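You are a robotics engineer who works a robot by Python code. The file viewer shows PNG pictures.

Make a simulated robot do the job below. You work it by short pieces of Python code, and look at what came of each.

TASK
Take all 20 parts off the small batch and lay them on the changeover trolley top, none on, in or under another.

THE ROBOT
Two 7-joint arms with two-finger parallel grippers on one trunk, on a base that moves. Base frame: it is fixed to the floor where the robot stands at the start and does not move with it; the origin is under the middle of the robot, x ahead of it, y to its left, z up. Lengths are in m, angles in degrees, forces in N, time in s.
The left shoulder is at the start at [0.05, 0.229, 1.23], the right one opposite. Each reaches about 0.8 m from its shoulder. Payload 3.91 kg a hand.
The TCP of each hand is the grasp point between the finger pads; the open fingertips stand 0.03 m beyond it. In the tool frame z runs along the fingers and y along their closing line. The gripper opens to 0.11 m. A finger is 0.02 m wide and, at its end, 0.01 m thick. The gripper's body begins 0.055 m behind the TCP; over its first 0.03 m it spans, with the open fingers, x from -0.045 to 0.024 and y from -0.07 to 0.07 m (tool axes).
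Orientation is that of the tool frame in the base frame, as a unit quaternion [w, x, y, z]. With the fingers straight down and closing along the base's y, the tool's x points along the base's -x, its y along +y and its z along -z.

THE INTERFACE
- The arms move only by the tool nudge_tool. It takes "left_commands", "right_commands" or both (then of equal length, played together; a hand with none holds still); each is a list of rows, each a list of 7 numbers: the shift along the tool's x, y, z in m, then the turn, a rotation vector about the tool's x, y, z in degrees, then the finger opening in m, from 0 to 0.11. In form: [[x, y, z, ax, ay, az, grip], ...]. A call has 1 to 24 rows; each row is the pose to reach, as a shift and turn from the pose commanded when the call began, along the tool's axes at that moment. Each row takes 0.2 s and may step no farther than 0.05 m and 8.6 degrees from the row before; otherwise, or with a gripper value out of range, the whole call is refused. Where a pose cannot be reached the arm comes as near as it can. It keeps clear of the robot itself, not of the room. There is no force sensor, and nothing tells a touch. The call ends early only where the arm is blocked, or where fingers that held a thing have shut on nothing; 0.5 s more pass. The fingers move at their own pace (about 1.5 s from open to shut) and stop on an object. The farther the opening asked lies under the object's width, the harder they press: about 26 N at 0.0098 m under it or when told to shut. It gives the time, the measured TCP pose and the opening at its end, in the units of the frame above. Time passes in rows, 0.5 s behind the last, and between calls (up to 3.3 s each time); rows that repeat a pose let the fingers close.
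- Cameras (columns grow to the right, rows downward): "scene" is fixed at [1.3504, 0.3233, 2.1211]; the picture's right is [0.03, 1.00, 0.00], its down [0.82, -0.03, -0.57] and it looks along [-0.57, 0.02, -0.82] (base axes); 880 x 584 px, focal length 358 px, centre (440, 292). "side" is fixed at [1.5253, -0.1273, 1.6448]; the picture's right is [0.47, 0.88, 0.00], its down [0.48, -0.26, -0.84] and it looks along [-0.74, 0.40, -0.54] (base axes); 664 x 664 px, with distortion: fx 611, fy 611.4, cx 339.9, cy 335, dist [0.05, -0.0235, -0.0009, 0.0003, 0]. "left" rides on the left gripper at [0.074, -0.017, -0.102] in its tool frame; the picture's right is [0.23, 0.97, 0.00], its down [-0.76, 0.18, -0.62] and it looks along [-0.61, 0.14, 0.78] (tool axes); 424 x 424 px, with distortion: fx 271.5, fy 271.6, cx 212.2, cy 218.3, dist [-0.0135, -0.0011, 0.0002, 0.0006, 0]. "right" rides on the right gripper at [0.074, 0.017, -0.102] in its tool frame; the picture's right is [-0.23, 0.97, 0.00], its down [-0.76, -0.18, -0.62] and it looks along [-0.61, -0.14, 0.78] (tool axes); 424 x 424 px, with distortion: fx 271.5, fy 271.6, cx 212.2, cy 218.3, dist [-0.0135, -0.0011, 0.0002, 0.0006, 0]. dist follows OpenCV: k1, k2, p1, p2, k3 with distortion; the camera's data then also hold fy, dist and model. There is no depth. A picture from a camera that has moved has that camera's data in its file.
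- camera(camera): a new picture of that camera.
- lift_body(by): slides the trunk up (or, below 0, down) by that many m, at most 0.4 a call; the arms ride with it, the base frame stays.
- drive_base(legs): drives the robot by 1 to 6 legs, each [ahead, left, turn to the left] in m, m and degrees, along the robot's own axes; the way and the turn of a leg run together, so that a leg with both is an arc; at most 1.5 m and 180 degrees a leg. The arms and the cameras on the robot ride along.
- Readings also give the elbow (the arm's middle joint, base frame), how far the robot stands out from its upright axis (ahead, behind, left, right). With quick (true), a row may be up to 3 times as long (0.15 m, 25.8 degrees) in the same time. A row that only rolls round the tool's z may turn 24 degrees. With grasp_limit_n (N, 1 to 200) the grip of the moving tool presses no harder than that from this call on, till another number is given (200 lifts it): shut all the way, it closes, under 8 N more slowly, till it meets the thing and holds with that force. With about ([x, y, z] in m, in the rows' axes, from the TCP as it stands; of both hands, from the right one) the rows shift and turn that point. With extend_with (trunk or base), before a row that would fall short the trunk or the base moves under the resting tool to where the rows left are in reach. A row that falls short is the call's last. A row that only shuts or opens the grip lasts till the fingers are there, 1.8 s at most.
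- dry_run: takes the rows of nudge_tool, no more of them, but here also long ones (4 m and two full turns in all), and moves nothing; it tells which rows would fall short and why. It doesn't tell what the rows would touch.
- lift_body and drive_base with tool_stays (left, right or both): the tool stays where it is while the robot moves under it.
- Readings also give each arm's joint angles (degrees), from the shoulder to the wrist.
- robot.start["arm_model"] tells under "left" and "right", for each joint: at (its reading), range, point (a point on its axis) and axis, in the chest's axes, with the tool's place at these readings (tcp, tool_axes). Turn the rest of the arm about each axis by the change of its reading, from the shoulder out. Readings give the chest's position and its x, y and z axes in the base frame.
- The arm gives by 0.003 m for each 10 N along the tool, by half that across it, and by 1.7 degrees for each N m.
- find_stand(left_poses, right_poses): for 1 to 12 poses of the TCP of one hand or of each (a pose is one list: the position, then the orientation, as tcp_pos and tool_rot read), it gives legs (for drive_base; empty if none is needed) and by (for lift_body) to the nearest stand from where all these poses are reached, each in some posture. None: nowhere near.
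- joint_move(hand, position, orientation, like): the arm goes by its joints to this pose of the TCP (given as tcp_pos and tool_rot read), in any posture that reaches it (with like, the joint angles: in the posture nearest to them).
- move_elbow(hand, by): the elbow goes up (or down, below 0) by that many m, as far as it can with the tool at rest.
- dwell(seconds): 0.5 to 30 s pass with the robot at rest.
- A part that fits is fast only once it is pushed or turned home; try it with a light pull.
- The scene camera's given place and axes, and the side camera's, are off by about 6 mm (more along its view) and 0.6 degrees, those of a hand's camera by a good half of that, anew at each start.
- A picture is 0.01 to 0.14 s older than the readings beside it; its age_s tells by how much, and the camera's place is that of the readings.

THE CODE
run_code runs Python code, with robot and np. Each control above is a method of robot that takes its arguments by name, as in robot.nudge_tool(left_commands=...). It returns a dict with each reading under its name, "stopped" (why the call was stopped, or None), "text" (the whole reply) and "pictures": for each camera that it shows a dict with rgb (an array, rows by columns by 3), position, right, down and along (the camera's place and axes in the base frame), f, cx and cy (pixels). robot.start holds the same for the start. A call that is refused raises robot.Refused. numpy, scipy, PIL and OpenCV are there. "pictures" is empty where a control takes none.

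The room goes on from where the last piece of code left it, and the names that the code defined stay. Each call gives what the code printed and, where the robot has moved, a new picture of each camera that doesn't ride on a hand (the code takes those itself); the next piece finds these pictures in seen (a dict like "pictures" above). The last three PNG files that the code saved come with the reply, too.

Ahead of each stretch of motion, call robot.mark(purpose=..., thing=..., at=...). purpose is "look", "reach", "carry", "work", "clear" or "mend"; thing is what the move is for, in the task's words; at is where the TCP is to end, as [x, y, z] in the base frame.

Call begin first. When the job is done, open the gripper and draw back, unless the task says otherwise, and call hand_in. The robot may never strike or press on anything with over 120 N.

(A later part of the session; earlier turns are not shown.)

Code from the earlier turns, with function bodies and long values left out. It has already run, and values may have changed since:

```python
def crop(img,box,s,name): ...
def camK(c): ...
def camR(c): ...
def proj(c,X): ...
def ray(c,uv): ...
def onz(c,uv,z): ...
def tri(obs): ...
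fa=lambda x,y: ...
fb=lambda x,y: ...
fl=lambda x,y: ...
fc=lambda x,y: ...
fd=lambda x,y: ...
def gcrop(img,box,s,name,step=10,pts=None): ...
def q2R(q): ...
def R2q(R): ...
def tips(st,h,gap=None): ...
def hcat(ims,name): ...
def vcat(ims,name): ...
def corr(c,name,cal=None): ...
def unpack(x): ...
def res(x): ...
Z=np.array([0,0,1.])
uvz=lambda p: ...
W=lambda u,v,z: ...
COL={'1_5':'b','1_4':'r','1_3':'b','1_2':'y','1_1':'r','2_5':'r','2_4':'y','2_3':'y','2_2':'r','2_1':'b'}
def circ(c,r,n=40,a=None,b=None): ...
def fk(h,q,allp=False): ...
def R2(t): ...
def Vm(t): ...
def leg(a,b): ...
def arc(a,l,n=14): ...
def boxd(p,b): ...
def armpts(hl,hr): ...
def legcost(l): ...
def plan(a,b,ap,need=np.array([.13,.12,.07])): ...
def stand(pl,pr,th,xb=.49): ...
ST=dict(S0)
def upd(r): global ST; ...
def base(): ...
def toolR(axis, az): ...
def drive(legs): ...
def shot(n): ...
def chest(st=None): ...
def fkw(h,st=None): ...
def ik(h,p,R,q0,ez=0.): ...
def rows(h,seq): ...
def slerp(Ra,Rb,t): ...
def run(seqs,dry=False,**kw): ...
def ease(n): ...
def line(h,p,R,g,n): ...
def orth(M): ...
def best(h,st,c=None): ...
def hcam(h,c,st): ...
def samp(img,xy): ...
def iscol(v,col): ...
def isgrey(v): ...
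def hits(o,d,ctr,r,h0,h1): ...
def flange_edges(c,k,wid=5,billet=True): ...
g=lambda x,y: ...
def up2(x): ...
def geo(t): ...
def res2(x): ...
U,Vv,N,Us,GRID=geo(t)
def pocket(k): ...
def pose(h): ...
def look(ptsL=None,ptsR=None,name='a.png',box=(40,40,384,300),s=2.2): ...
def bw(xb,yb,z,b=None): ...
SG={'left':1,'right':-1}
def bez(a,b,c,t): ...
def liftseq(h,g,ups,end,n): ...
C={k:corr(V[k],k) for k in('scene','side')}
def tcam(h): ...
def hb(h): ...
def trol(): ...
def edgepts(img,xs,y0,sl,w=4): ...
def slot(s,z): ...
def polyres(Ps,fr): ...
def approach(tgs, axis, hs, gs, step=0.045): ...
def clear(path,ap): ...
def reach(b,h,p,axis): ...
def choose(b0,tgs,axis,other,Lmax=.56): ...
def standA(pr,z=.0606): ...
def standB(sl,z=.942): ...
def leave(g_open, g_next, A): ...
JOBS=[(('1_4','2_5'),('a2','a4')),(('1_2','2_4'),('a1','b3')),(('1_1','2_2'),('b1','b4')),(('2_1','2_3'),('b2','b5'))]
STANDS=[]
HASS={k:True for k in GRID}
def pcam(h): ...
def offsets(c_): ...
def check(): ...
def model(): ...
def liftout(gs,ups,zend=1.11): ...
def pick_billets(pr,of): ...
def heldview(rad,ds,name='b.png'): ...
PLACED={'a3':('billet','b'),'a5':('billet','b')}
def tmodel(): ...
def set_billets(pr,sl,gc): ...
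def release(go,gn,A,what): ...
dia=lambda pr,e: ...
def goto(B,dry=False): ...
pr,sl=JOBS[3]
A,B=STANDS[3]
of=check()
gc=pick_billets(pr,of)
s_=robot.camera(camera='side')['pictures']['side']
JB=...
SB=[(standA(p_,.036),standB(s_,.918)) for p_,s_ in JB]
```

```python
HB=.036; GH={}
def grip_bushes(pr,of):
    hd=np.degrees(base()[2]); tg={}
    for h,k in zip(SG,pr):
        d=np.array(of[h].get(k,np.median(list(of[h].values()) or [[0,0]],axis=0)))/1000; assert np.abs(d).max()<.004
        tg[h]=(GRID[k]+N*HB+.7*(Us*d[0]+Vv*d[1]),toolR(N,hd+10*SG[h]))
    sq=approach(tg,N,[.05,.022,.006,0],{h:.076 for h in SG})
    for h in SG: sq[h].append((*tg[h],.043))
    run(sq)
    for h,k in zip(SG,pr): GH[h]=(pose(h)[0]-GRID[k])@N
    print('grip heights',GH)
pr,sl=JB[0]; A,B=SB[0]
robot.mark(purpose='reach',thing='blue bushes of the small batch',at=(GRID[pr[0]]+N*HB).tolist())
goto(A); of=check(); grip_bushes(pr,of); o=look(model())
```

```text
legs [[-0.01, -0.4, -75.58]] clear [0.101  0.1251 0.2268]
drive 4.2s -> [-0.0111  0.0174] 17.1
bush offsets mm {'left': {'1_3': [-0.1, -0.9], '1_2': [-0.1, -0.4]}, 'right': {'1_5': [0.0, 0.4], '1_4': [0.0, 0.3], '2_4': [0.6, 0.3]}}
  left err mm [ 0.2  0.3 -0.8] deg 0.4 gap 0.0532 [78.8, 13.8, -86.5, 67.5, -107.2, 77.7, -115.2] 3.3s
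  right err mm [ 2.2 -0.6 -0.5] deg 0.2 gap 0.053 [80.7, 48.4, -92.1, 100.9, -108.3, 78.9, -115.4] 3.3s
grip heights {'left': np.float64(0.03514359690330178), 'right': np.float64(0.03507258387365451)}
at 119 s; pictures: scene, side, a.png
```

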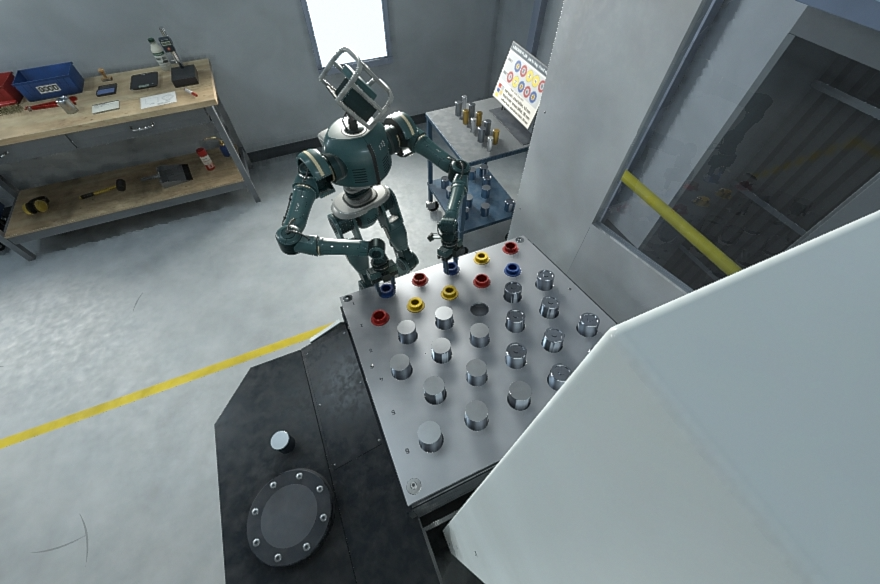

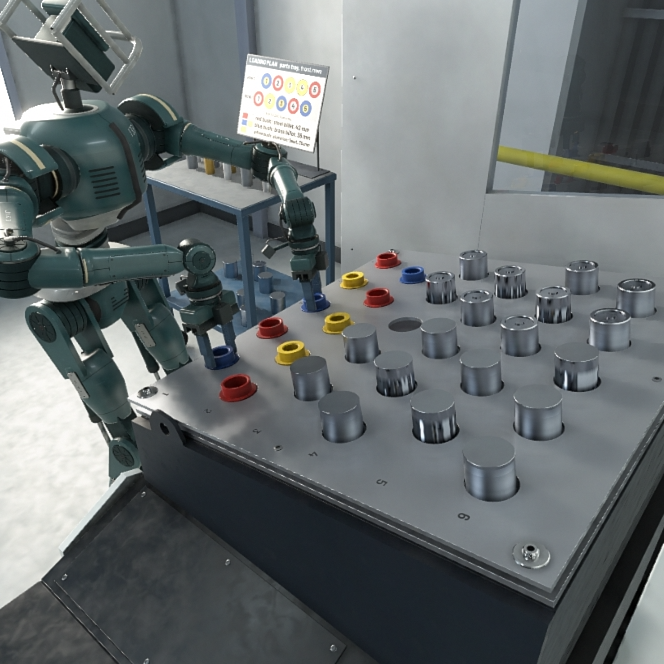

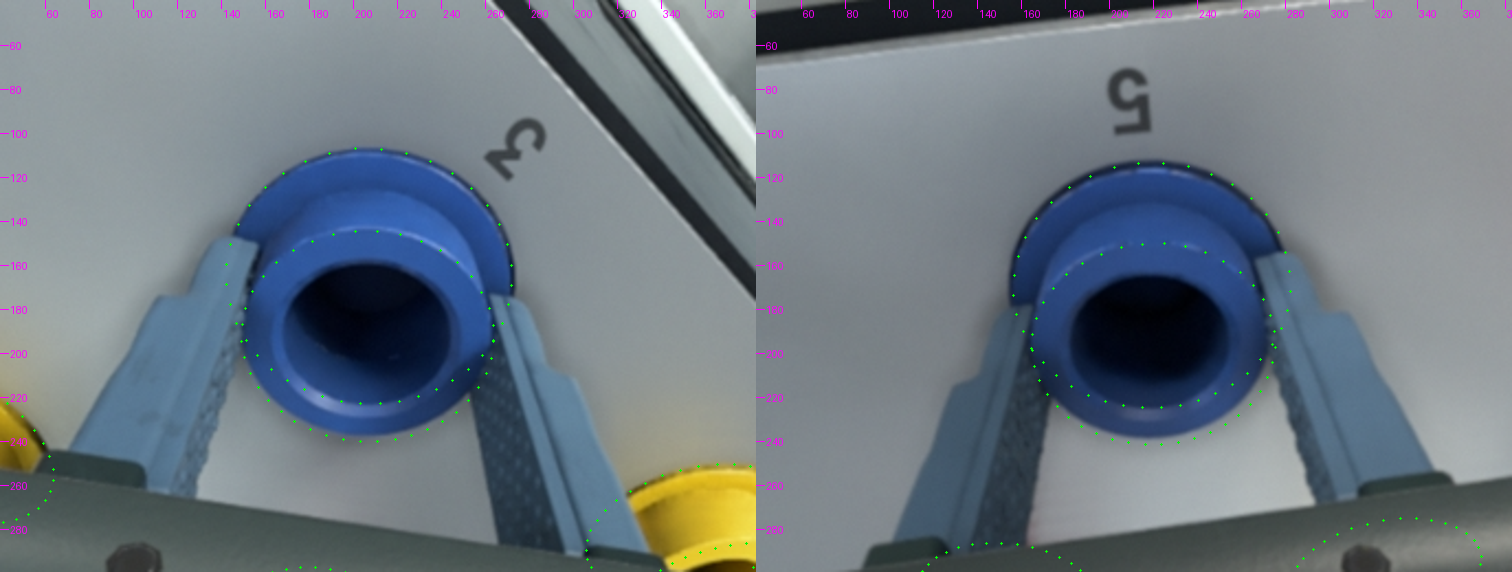

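```python
GB={h:.043 for h in SG}
def lift_bushes(pr,sl):
    for h in SG: assert abs(ST[h+'_finger_gap']-.0532)<.0015
    robot.mark(purpose='carry',thing='bushes of the small batch',at=slot(sl[0],.917).tolist())
    run(liftout(GB,[.006,.02,.045],1.065))
    for k in pr: HASS[k]=False
lift_bushes(pr,sl)
o=look(model())
s_=robot.camera(camera='side')['pictures']['side']
ims=[]
for h in SG:
    p=pose(h)[0]; X_=np.vstack([circ(p-Z*GH[h],.035,30,U,Vv),circ(p-Z*(GH[h]+.022),.035,30,U,Vv)]); x,y=proj(C['side'],p-Z*.035)[0].astype(int)
    ims.append(gcrop(s_['rgb'],(x-30,y-30,x+30,y+30),11,None,10,proj(C['side'],X_)))
hcat(ims,'b.png')
```

```text
left err mm [ 0.8  0.5 -0.4] deg 0.3 gap 0.0532 [86.9, 33.2, -80.5, 94.6, -91.8, 97.9, -108.7] 2.6s
  right err mm [-1.6  0.1  0.8] deg 0.4 gap 0.053 [91.1, 33.4, -86.0, 95.3, -88.9, 94.3, -108.4] 2.6s
at 121 s; pictures: scene, side, a.png, b.png
```

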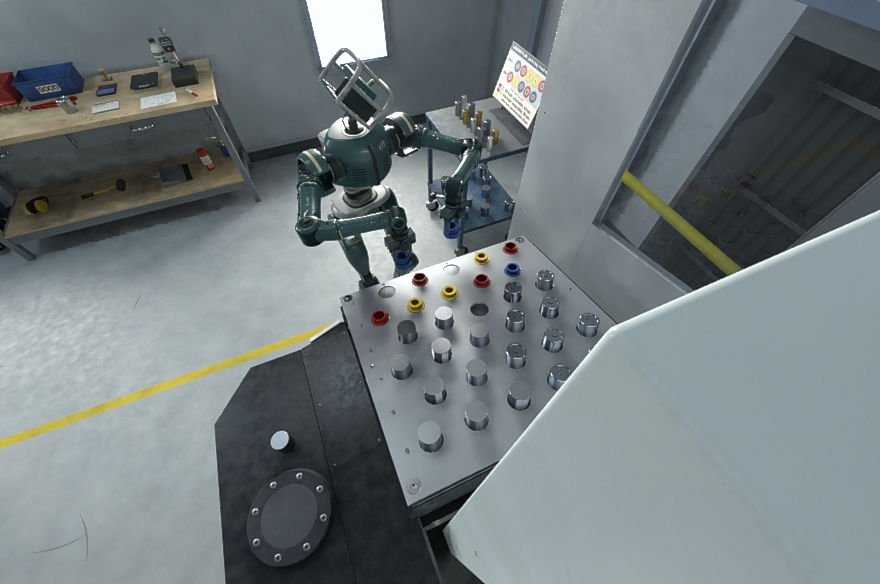

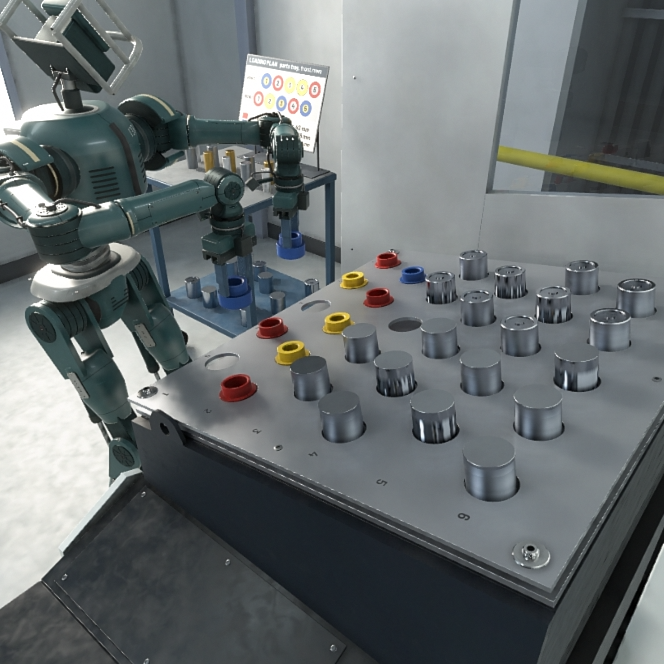

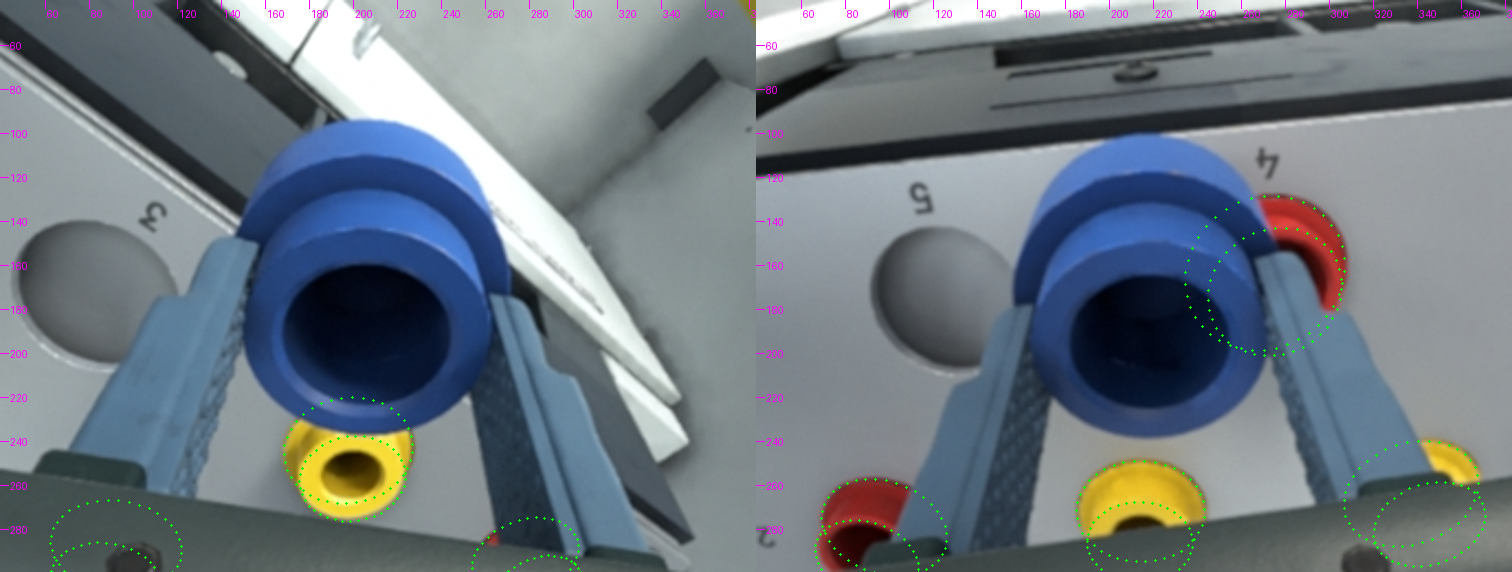

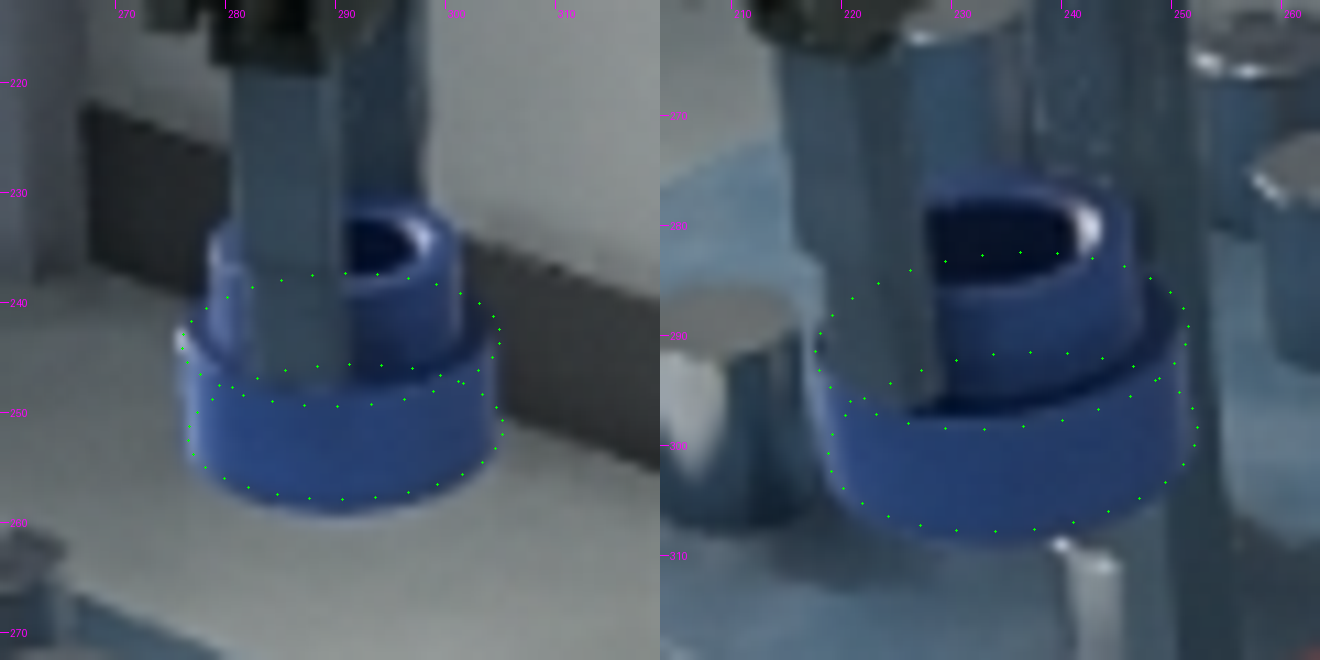

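```python
SPIG=.025
def set_bushes(pr,sl):
    hd=np.degrees(base()[2])
    tg={h:(slot(s,.883+(GH[h]+HB)/2-.0003),toolR(Z,90+7*SG[h])) for h,s in zip(SG,sl)}
    for h in SG: assert abs(ST[h+'_finger_gap']-.0532)<.0015
    run(approach(tg,Z,[.08,.04,.013,.003,0],GB))
    zs=[pose(h)[0][2] for h in SG]; print('z',zs); assert all(.9155<z<.9245 for z in zs)
    for k,s in zip(pr,sl): PLACED[s]=('bush',COL[k])
goto(B); set_bushes(pr,sl); o=look(tmodel())
```

```text
legs [[-0.04, 0.41, 74.7]] clear [0.1163 0.15   0.2442]
drive 4.2s -> [-0.3408  0.2088] 92.4
  left err mm [ 0.3 -0.2  3.6] deg 0.2 gap 0.0532 [75.8, 21.9, -86.7, 64.0, -101.1, 82.3, -132.8] 1.8s
  right err mm [ 0.1 -1.4  3. ] deg 0.1 gap 0.053 [78.5, 12.9, -92.2, 60.6, -97.4, 80.5, -122.2] 1.8s
z [np.float64(0.9219192063147634), np.float64(0.9212595031824068)]
at 127 s; pictures: scene, side, a.png
```

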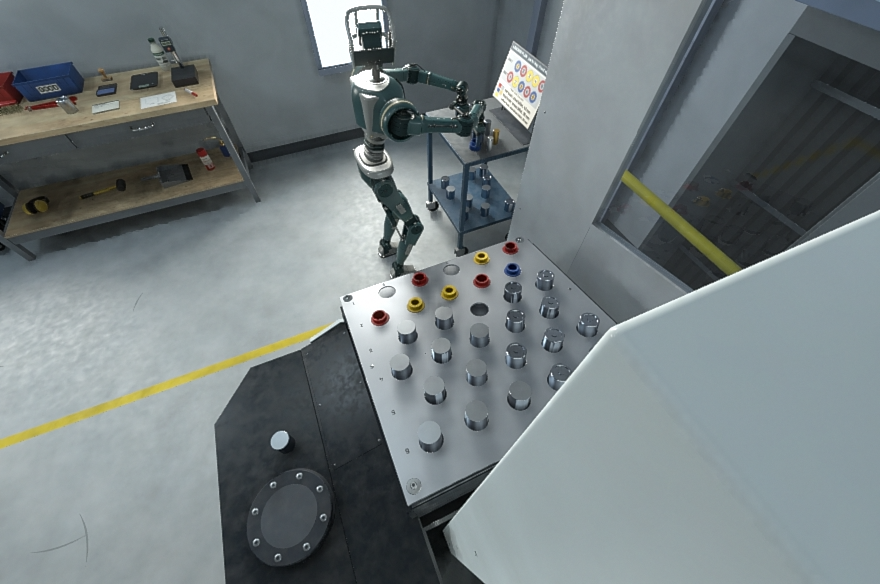

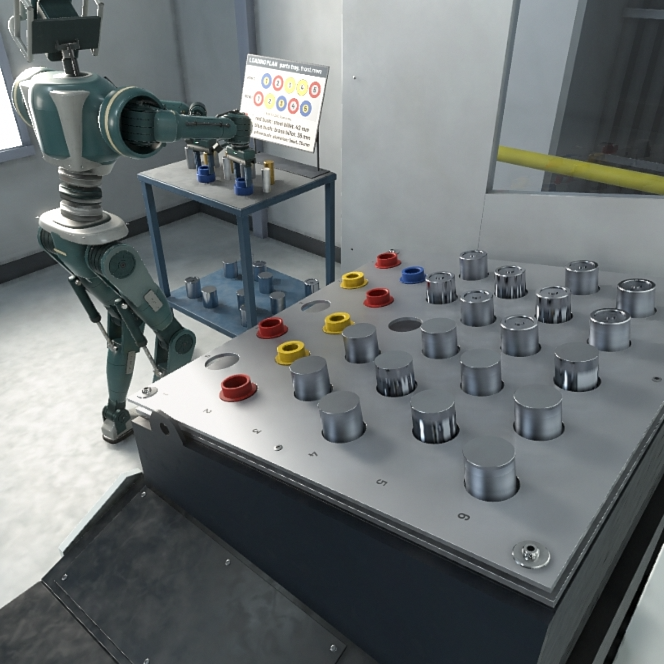

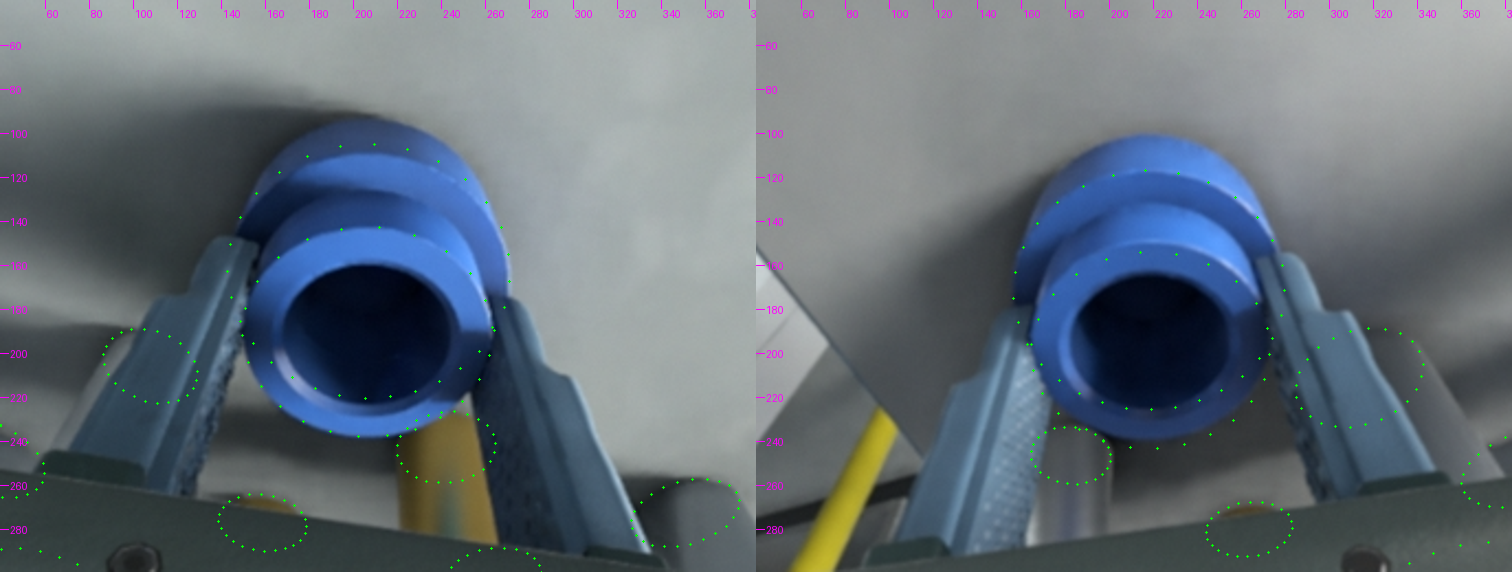

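```python
def set_bushes(pr,sl):
    tg={h:(slot(s,.885+(GH[h]+HB)/2),toolR(Z,90+7*SG[h])) for h,s in zip(SG,sl)}
    for h in SG: assert abs(ST[h+'_finger_gap']-.0532)<.0015
    run(approach(tg,Z,[.08,.04,.013,.003,0],GB))
    zs=[pose(h)[0][2] for h in SG]; print('z',zs); assert all(.917<z<.926 for z in zs)
    for k,s in zip(pr,sl): PLACED[s]=('bush',COL[k])
release([.074,.074],[.074,.074],SB[1][0],'blue bushes')
o=look(tmodel(),box=(0,20,424,300),s=2,name='b.png')
def fetch(i,what):
    global pr,sl,A,B,of
    pr,sl=JB[i]; A,B=SB[i]
    robot.mark(purpose='reach',thing=what+' of the small batch',at=(GRID[pr[0]]+N*HB).tolist())
    goto(A); of=check(); grip_bushes(pr,of); lift_bushes(pr,sl); look(model())
def grip_bushes(pr,of):
    hd=np.degrees(base()[2]); tg={}
    for h,k in zip(SG,pr):
        d=np.array(of[h].get(k,np.median(list(of[h].values()) or [[0,0]],axis=0)))/1000; assert np.abs(d).max()<.004
        tg[h]=(GRID[k]+N*HB+.7*(Us*d[0]+Vv*d[1]),toolR(N,hd+10*SG[h]))
    sq=approach(tg,N,[.05,.022,.006,0],{h:.074 for h in SG})
    for h in SG: sq[h].append((*tg[h],.043))
    run(sq)
    for h,k in zip(SG,pr): GH[h]=(pose(h)[0]-GRID[k])@N
    print('grip heights',GH)
fetch(1,'red bushes')
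```

```text
left err mm [ 0.3  0.2 -3.2] deg 0.2 gap 0.0744 [87.7, 38.3, -79.3, 104.1, -98.0, 92.6, -104.9] 3.0s
  right err mm [ 0.   0.5 -3.4] deg 0.2 gap 0.0739 [94.0, 35.7, -87.2, 102.8, -96.5, 92.6, -103.6] 3.0s
legs [[-0.03, -0.47, -78.1]] clear [0.1355 0.1513 0.2542]
drive 4.7s -> [-0.0112 -0.0708] 13.6
bush offsets mm {'left': {'1_4': [0.0, -0.2], '2_2': [0.3, -0.0]}, 'right': {'1_4': [1.6, 0.3], '2_5': [1.7, 0.2]}}
  left err mm [-1.   0.5 -0.6] deg 0.2 gap 0.053 [79.0, 12.5, -87.3, 70.6, -107.9, 79.1, -110.7] 3.3s
  right err mm [-1.  -0.1  0. ] deg 0.1 gap 0.0533 [84.3, 26.1, -89.7, 58.7, -101.3, 77.9, -136.1] 3.3s
grip heights {'left': np.float64(0.03560421009750859), 'right': np.float64(0.036186595866540036)}
  left err mm [0.5 0.1 0.9] deg 0.3 gap 0.053 [87.1, 33.1, -80.6, 94.9, -91.9, 98.1, -108.3] 2.0s
  right err mm [-0.5 -0.3  0.1] deg 0.5 gap 0.0533 [90.3, 33.6, -85.1, 95.3, -89.6, 94.8, -108.3] 2.0s
at 140 s; pictures: scene, side, b.png, a.png
```

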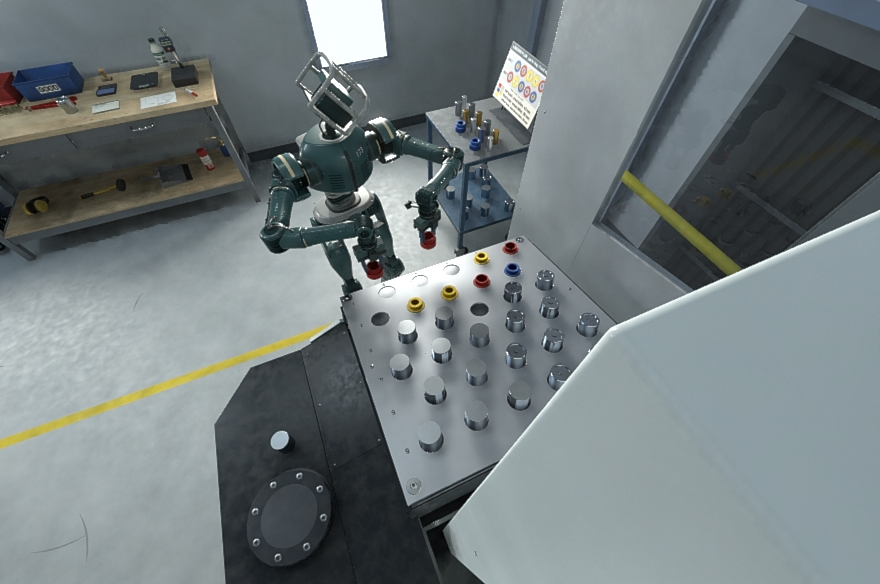

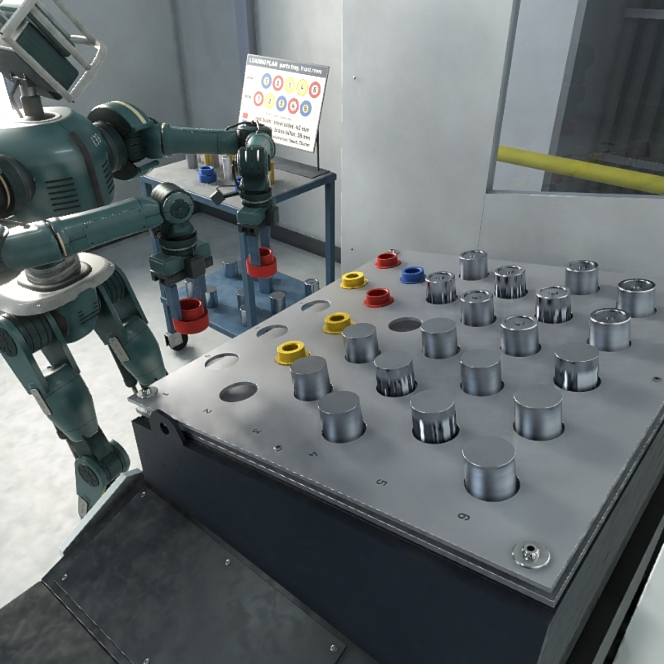

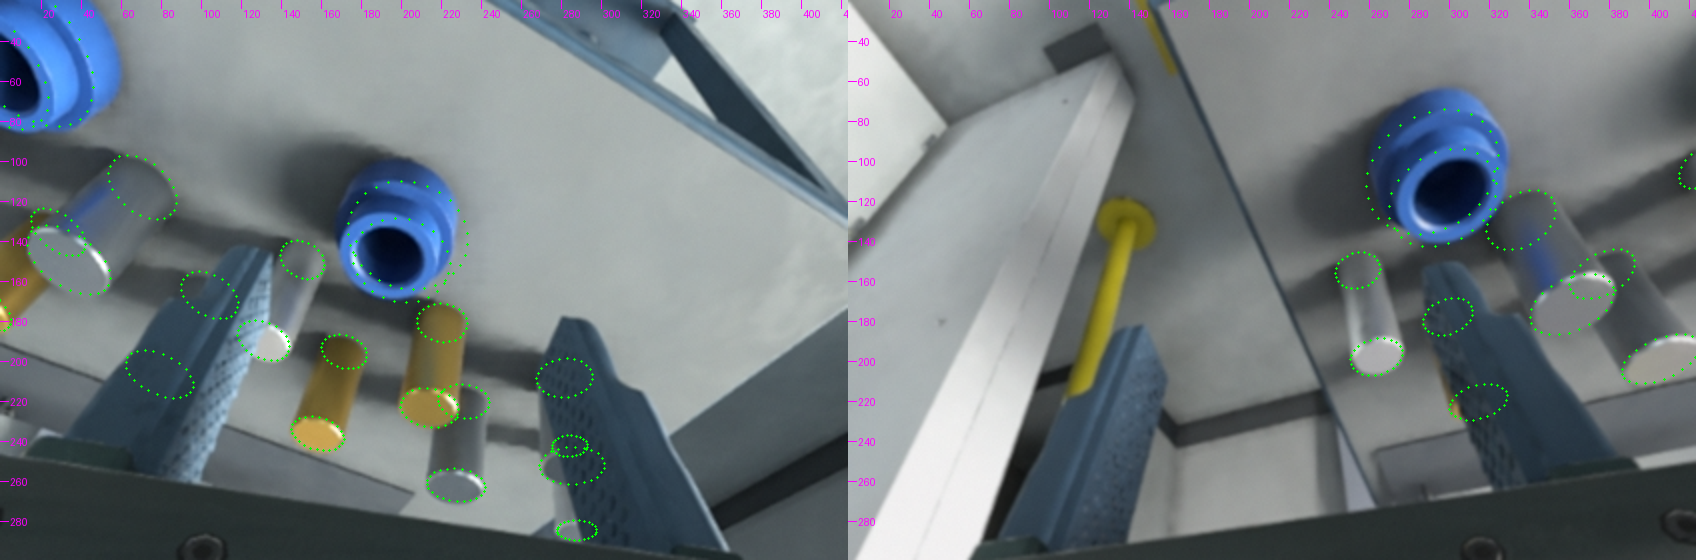

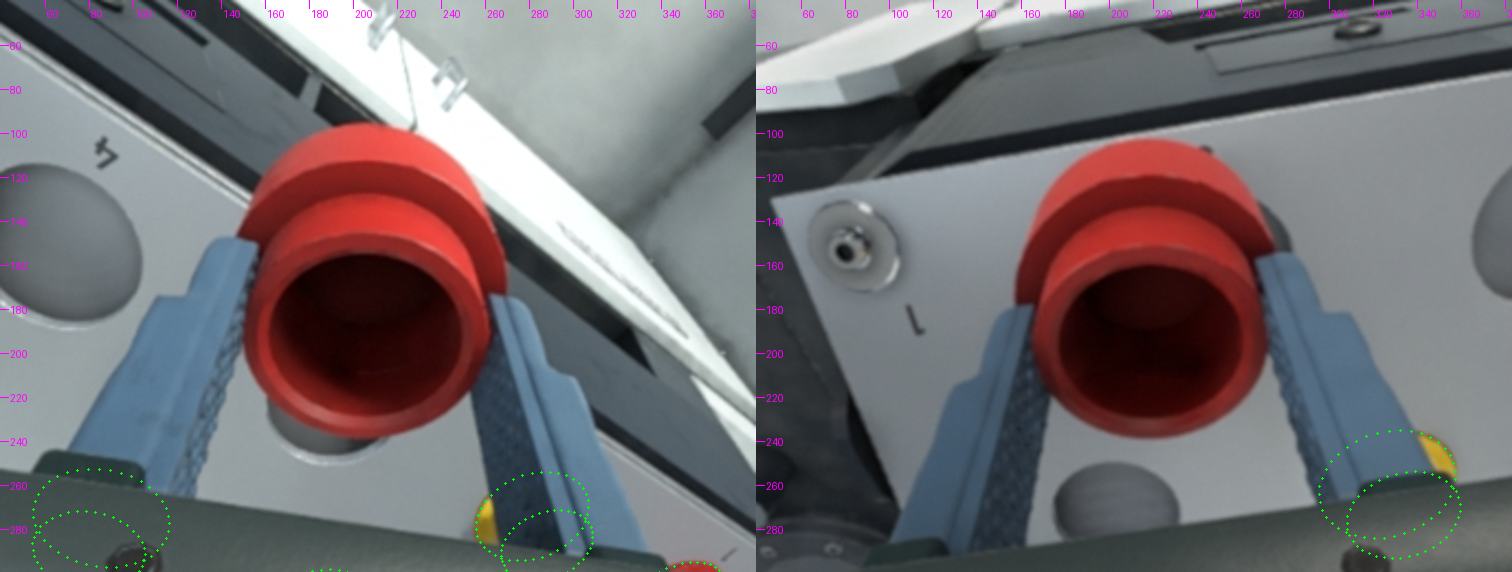

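```python
goto(B); set_bushes(pr,sl)
release([.074,.074],[.074,.074],SB[2][0],'red bushes')
o=look(tmodel(),box=(0,20,424,300),s=2,name='b.png')
```

```text
legs [[-0.04, 0.55, 78.63]] clear [0.1521 0.1503 0.2468]
drive 5.1s -> [-0.4396  0.2053] 92.4
  left err mm [1.5 0.6 0.9] deg 0.2 gap 0.053 [76.0, 22.0, -86.7, 63.1, -100.8, 82.5, -134.0] 1.9s
  right err mm [2.3 0.5 1.6] deg 0.2 gap 0.0533 [78.3, 12.2, -91.4, 59.6, -98.0, 80.8, -122.2] 1.9s
z [np.float64(0.9216893318700252), np.float64(0.9226814169264368)]
  left err mm [-1.3 -1.4 -1.7] deg 0.2 gap 0.0741 [87.5, 38.8, -78.6, 104.4, -97.0, 92.1, -105.1] 2.5s
  right err mm [-1.2  1.4 -0.9] deg 0.1 gap 0.0744 [93.9, 35.4, -86.7, 102.7, -96.7, 94.5, -103.3] 2.5s
at 150 s; pictures: scene, side, b.png
```

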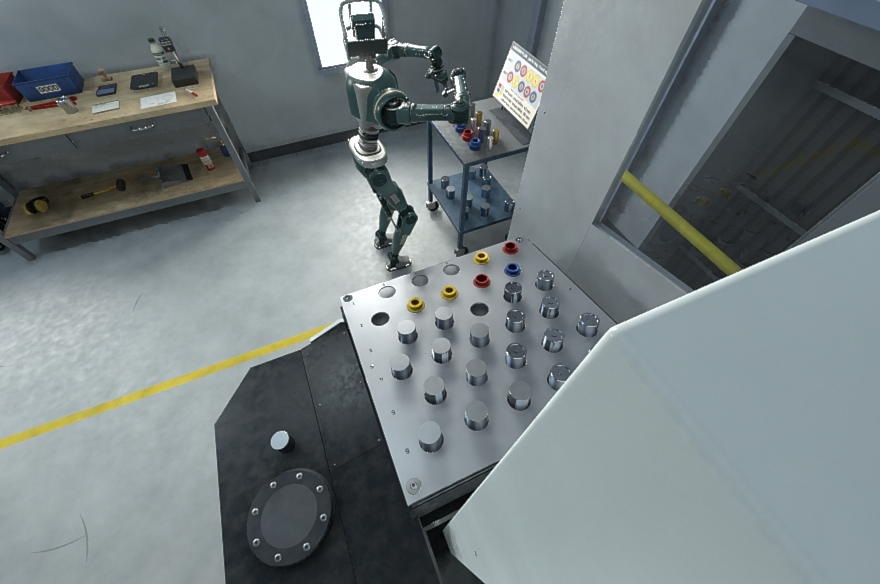

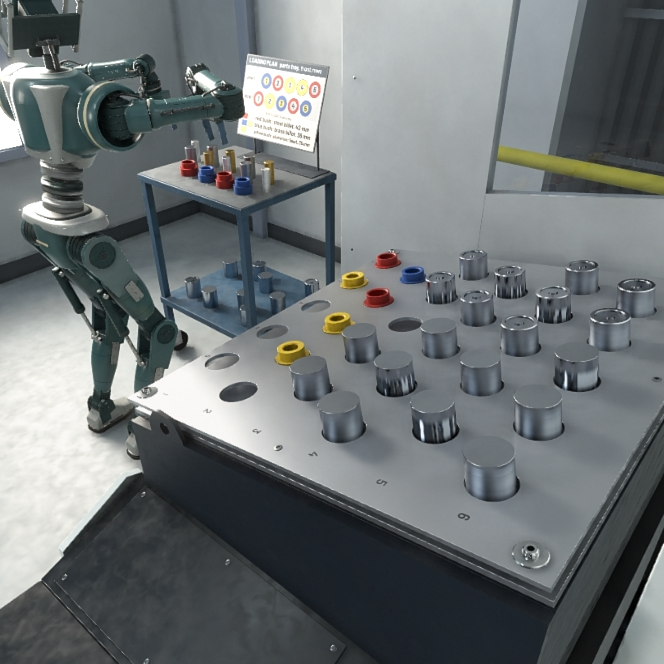

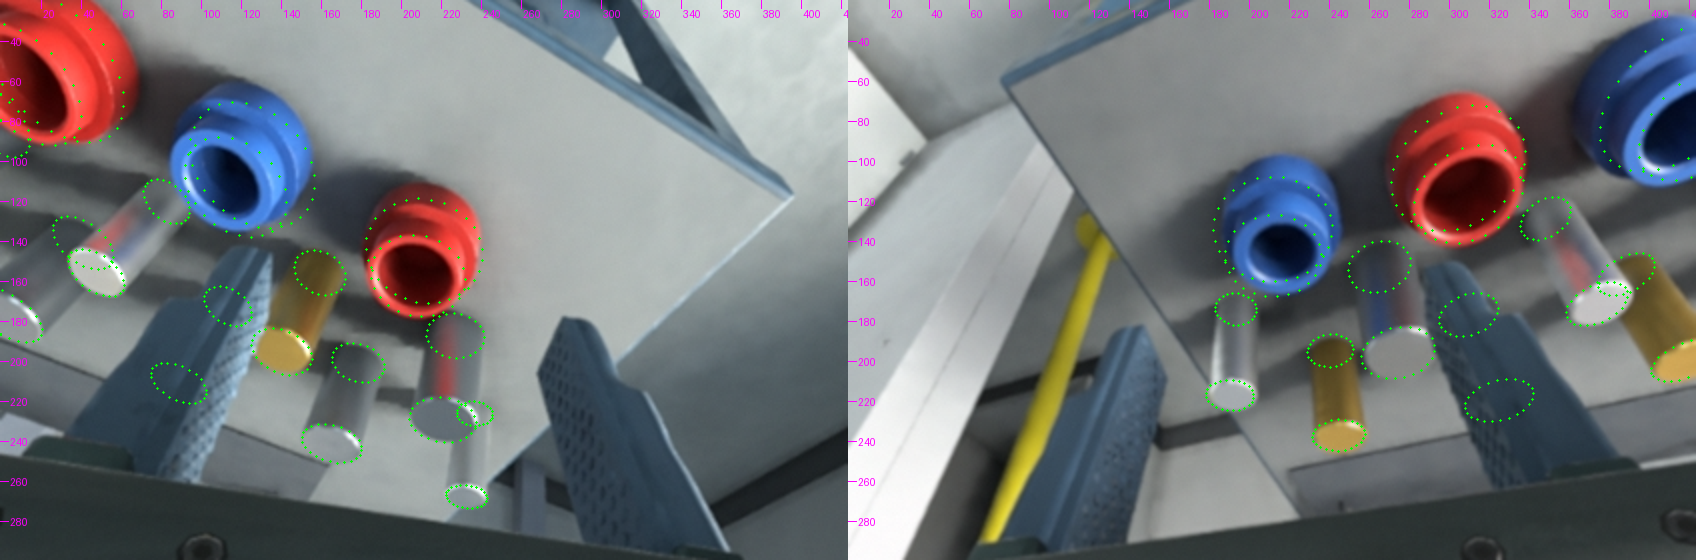

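```python
print('mat corners',uvz(onz(o['right'],(79.5,61),.86)),uvz(onz(o['left'],(392,119.5),.86)))
fetch(2,'yellow bushes')
```

```text
mat corners [-0.1884  0.6526  0.86  ] [-0.7727  0.6522  0.86  ]
legs [[0.1, -0.5, -70.32]] clear [0.1159 0.1393 0.2361]
drive 4.7s -> [0.0078 0.0319] 22.0
bush offsets mm {'left': {'1_2': [0.1, 0.1], '1_1': [0.1, 0.3], '2_1': [-0.2, 0.3]}, 'right': {}}
  left err mm [-0.2  0.5  0.1] deg 0.2 gap 0.0526 [78.4, 20.0, -83.7, 61.3, -104.1, 76.2, -128.2] 3.2s
  right err mm [-0.4  0.2  0.3] deg 0.3 gap 0.0528 [83.9, 37.2, -89.8, 72.6, -102.9, 79.6, -133.4] 3.2s
grip heights {'left': np.float64(0.03613286930778366), 'right': np.float64(0.03639166382377965)}
  left err mm [ 1.1 -1.4 -0.4] deg 0.2 gap 0.0526 [86.5, 32.7, -80.2, 94.5, -92.4, 98.1, -108.4] 2.2s
  right err mm [-0.8  0.8 -1.2] deg 0.3 gap 0.0528 [90.4, 33.1, -85.4, 94.5, -89.6, 94.6, -108.5] 2.2s
at 160 s; pictures: scene, side, a.png
```

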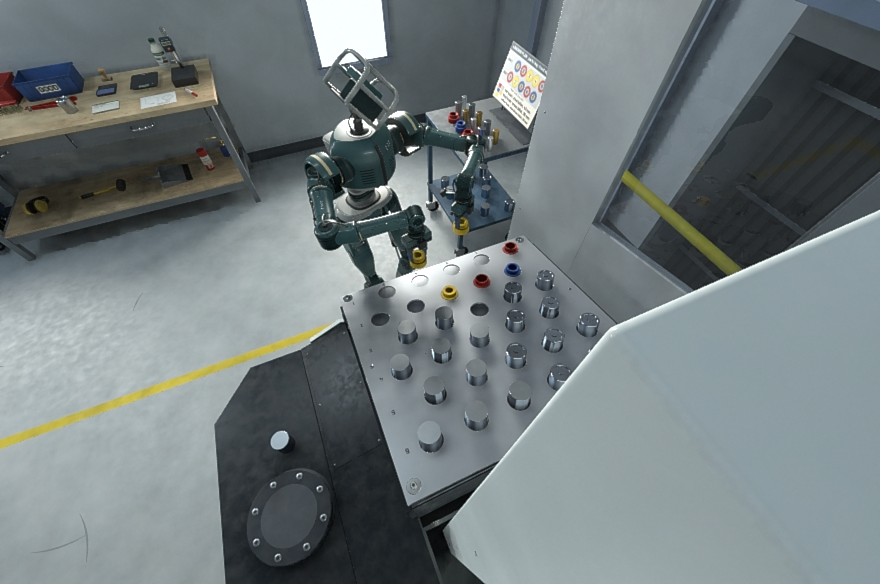

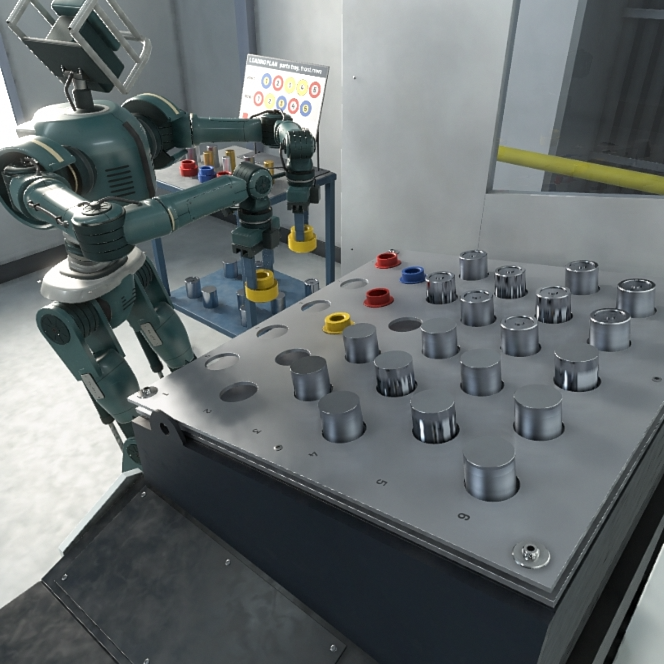

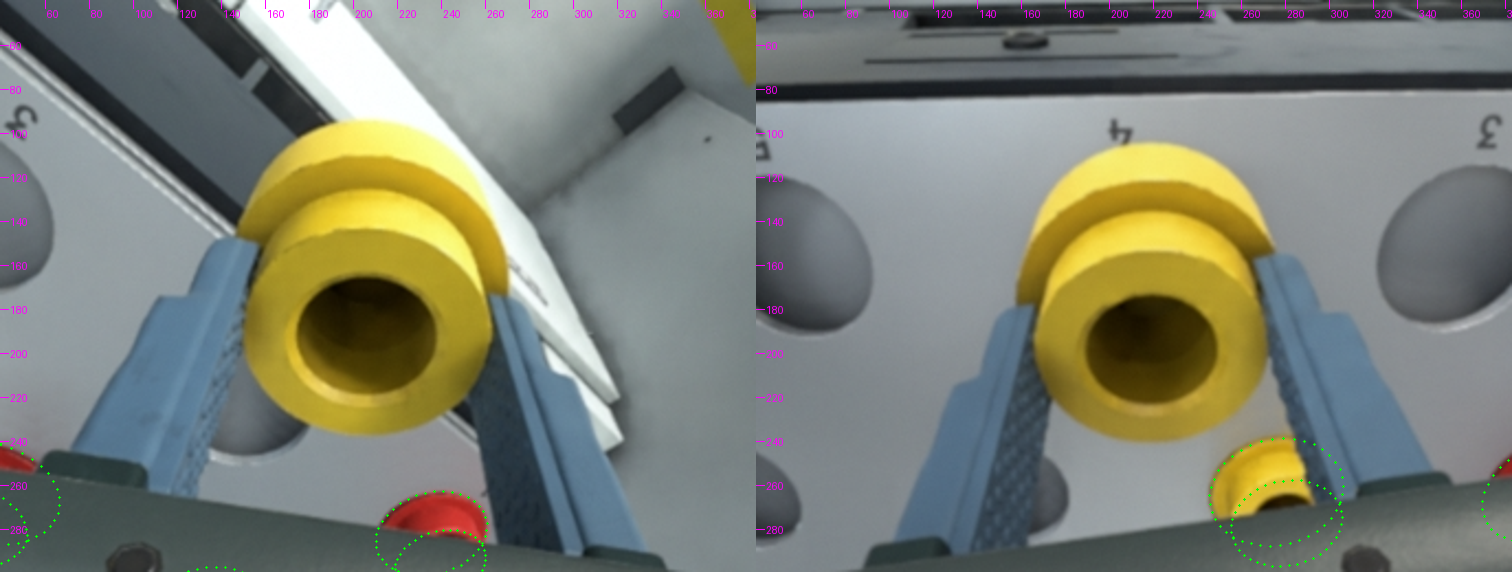

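```python
goto(B); set_bushes(pr,sl)
release([.074,.074],[.074,.074],SB[3][0],'yellow bushes')
o=look(tmodel(),box=(0,20,424,300),s=2,name='b.png')
```

```text
legs [[-0.11, 0.5, 70.78]] clear [0.1179 0.1371 0.2412]
drive 5.1s -> [-0.4484  0.2004] 91.9
  left err mm [ 1.3  0.1 -0. ] deg 0.2 gap 0.0526 [75.0, 32.5, -84.4, 62.5, -99.9, 82.0, -144.9] 2.2s
  right err mm [-0.9  0.4  1.2] deg 0.2 gap 0.0528 [78.1, 11.2, -93.3, 73.7, -99.8, 81.4, -107.3] 2.2s
z [np.float64(0.9210591888314484), np.float64(0.9224325320826188)]
  left err mm [-0.8 -0.4 -0.6] deg 0.4 gap 0.0737 [86.2, 39.1, -76.8, 103.6, -96.2, 92.1, -106.5] 2.7s
  right err mm [ 0.6 -1.  -0.4] deg 0.2 gap 0.0736 [94.5, 34.4, -87.4, 101.9, -96.1, 95.8, -103.2] 2.7s
at 170 s; pictures: scene, side, b.png
```

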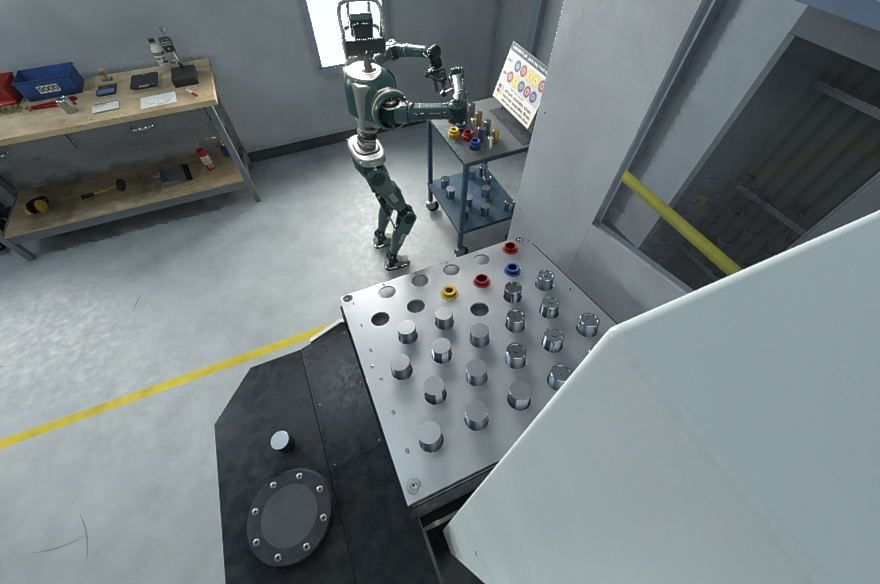

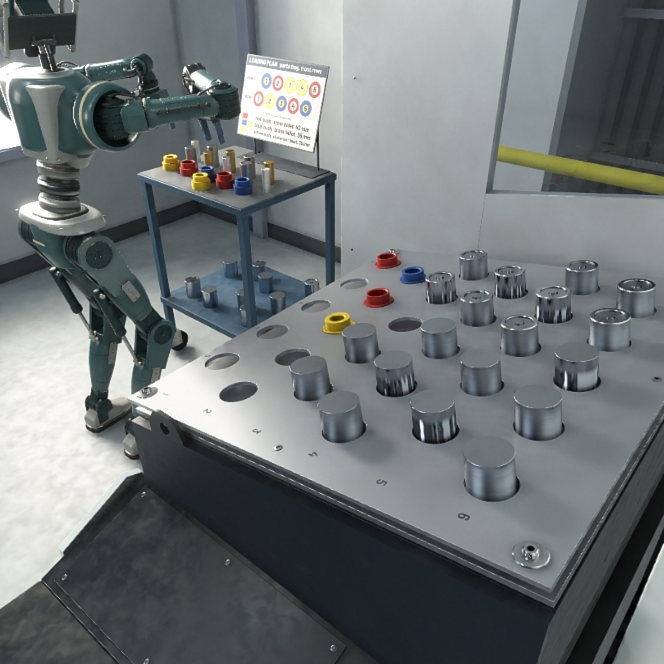

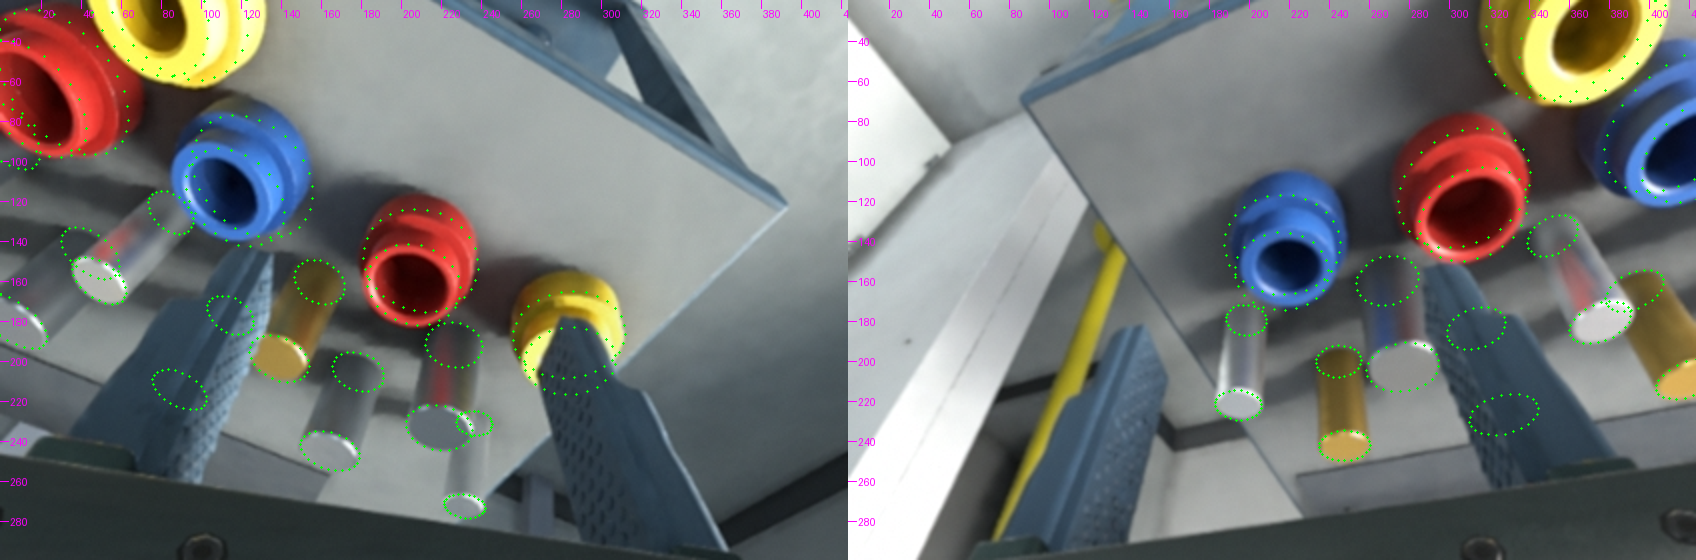

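```python
fetch(3,'red bushes')
```

```text
legs [[0.01, -0.27, -30.23], [0.14, -0.23, -30.25]] clear [0.1252 0.0741 0.2581]
drive 5.4s -> [0.0724 0.0957] 31.5
bush offsets mm {'left': {'1_1': [-0.9, -0.3]}, 'right': {'2_3': [0.7, 0.5], '2_2': [0.9, 0.5]}}
  left err mm [-0.   0.6  1. ] deg 0.1 gap 0.0529 [77.6, 20.9, -82.2, 62.6, -103.8, 76.7, -128.2] 3.3s
  right err mm [-0.4 -0.7 -0.3] deg 0.3 gap 0.0532 [85.1, 18.0, -91.9, 62.9, -103.2, 82.3, -123.8] 3.3s
grip heights {'left': np.float64(0.036983230063695326), 'right': np.float64(0.03580622776694271)}
  left err mm [ 0.2  1.4 -1.2] deg 0.4 gap 0.0529 [85.9, 32.7, -79.4, 94.4, -92.5, 98.8, -109.0] 2.0s
  right err mm [ 0.5  1.6 -0.4] deg 0.4 gap 0.0532 [90.2, 33.5, -85.0, 95.1, -89.7, 95.3, -108.6] 2.0s
at 181 s; pictures: scene, side, a.png
```

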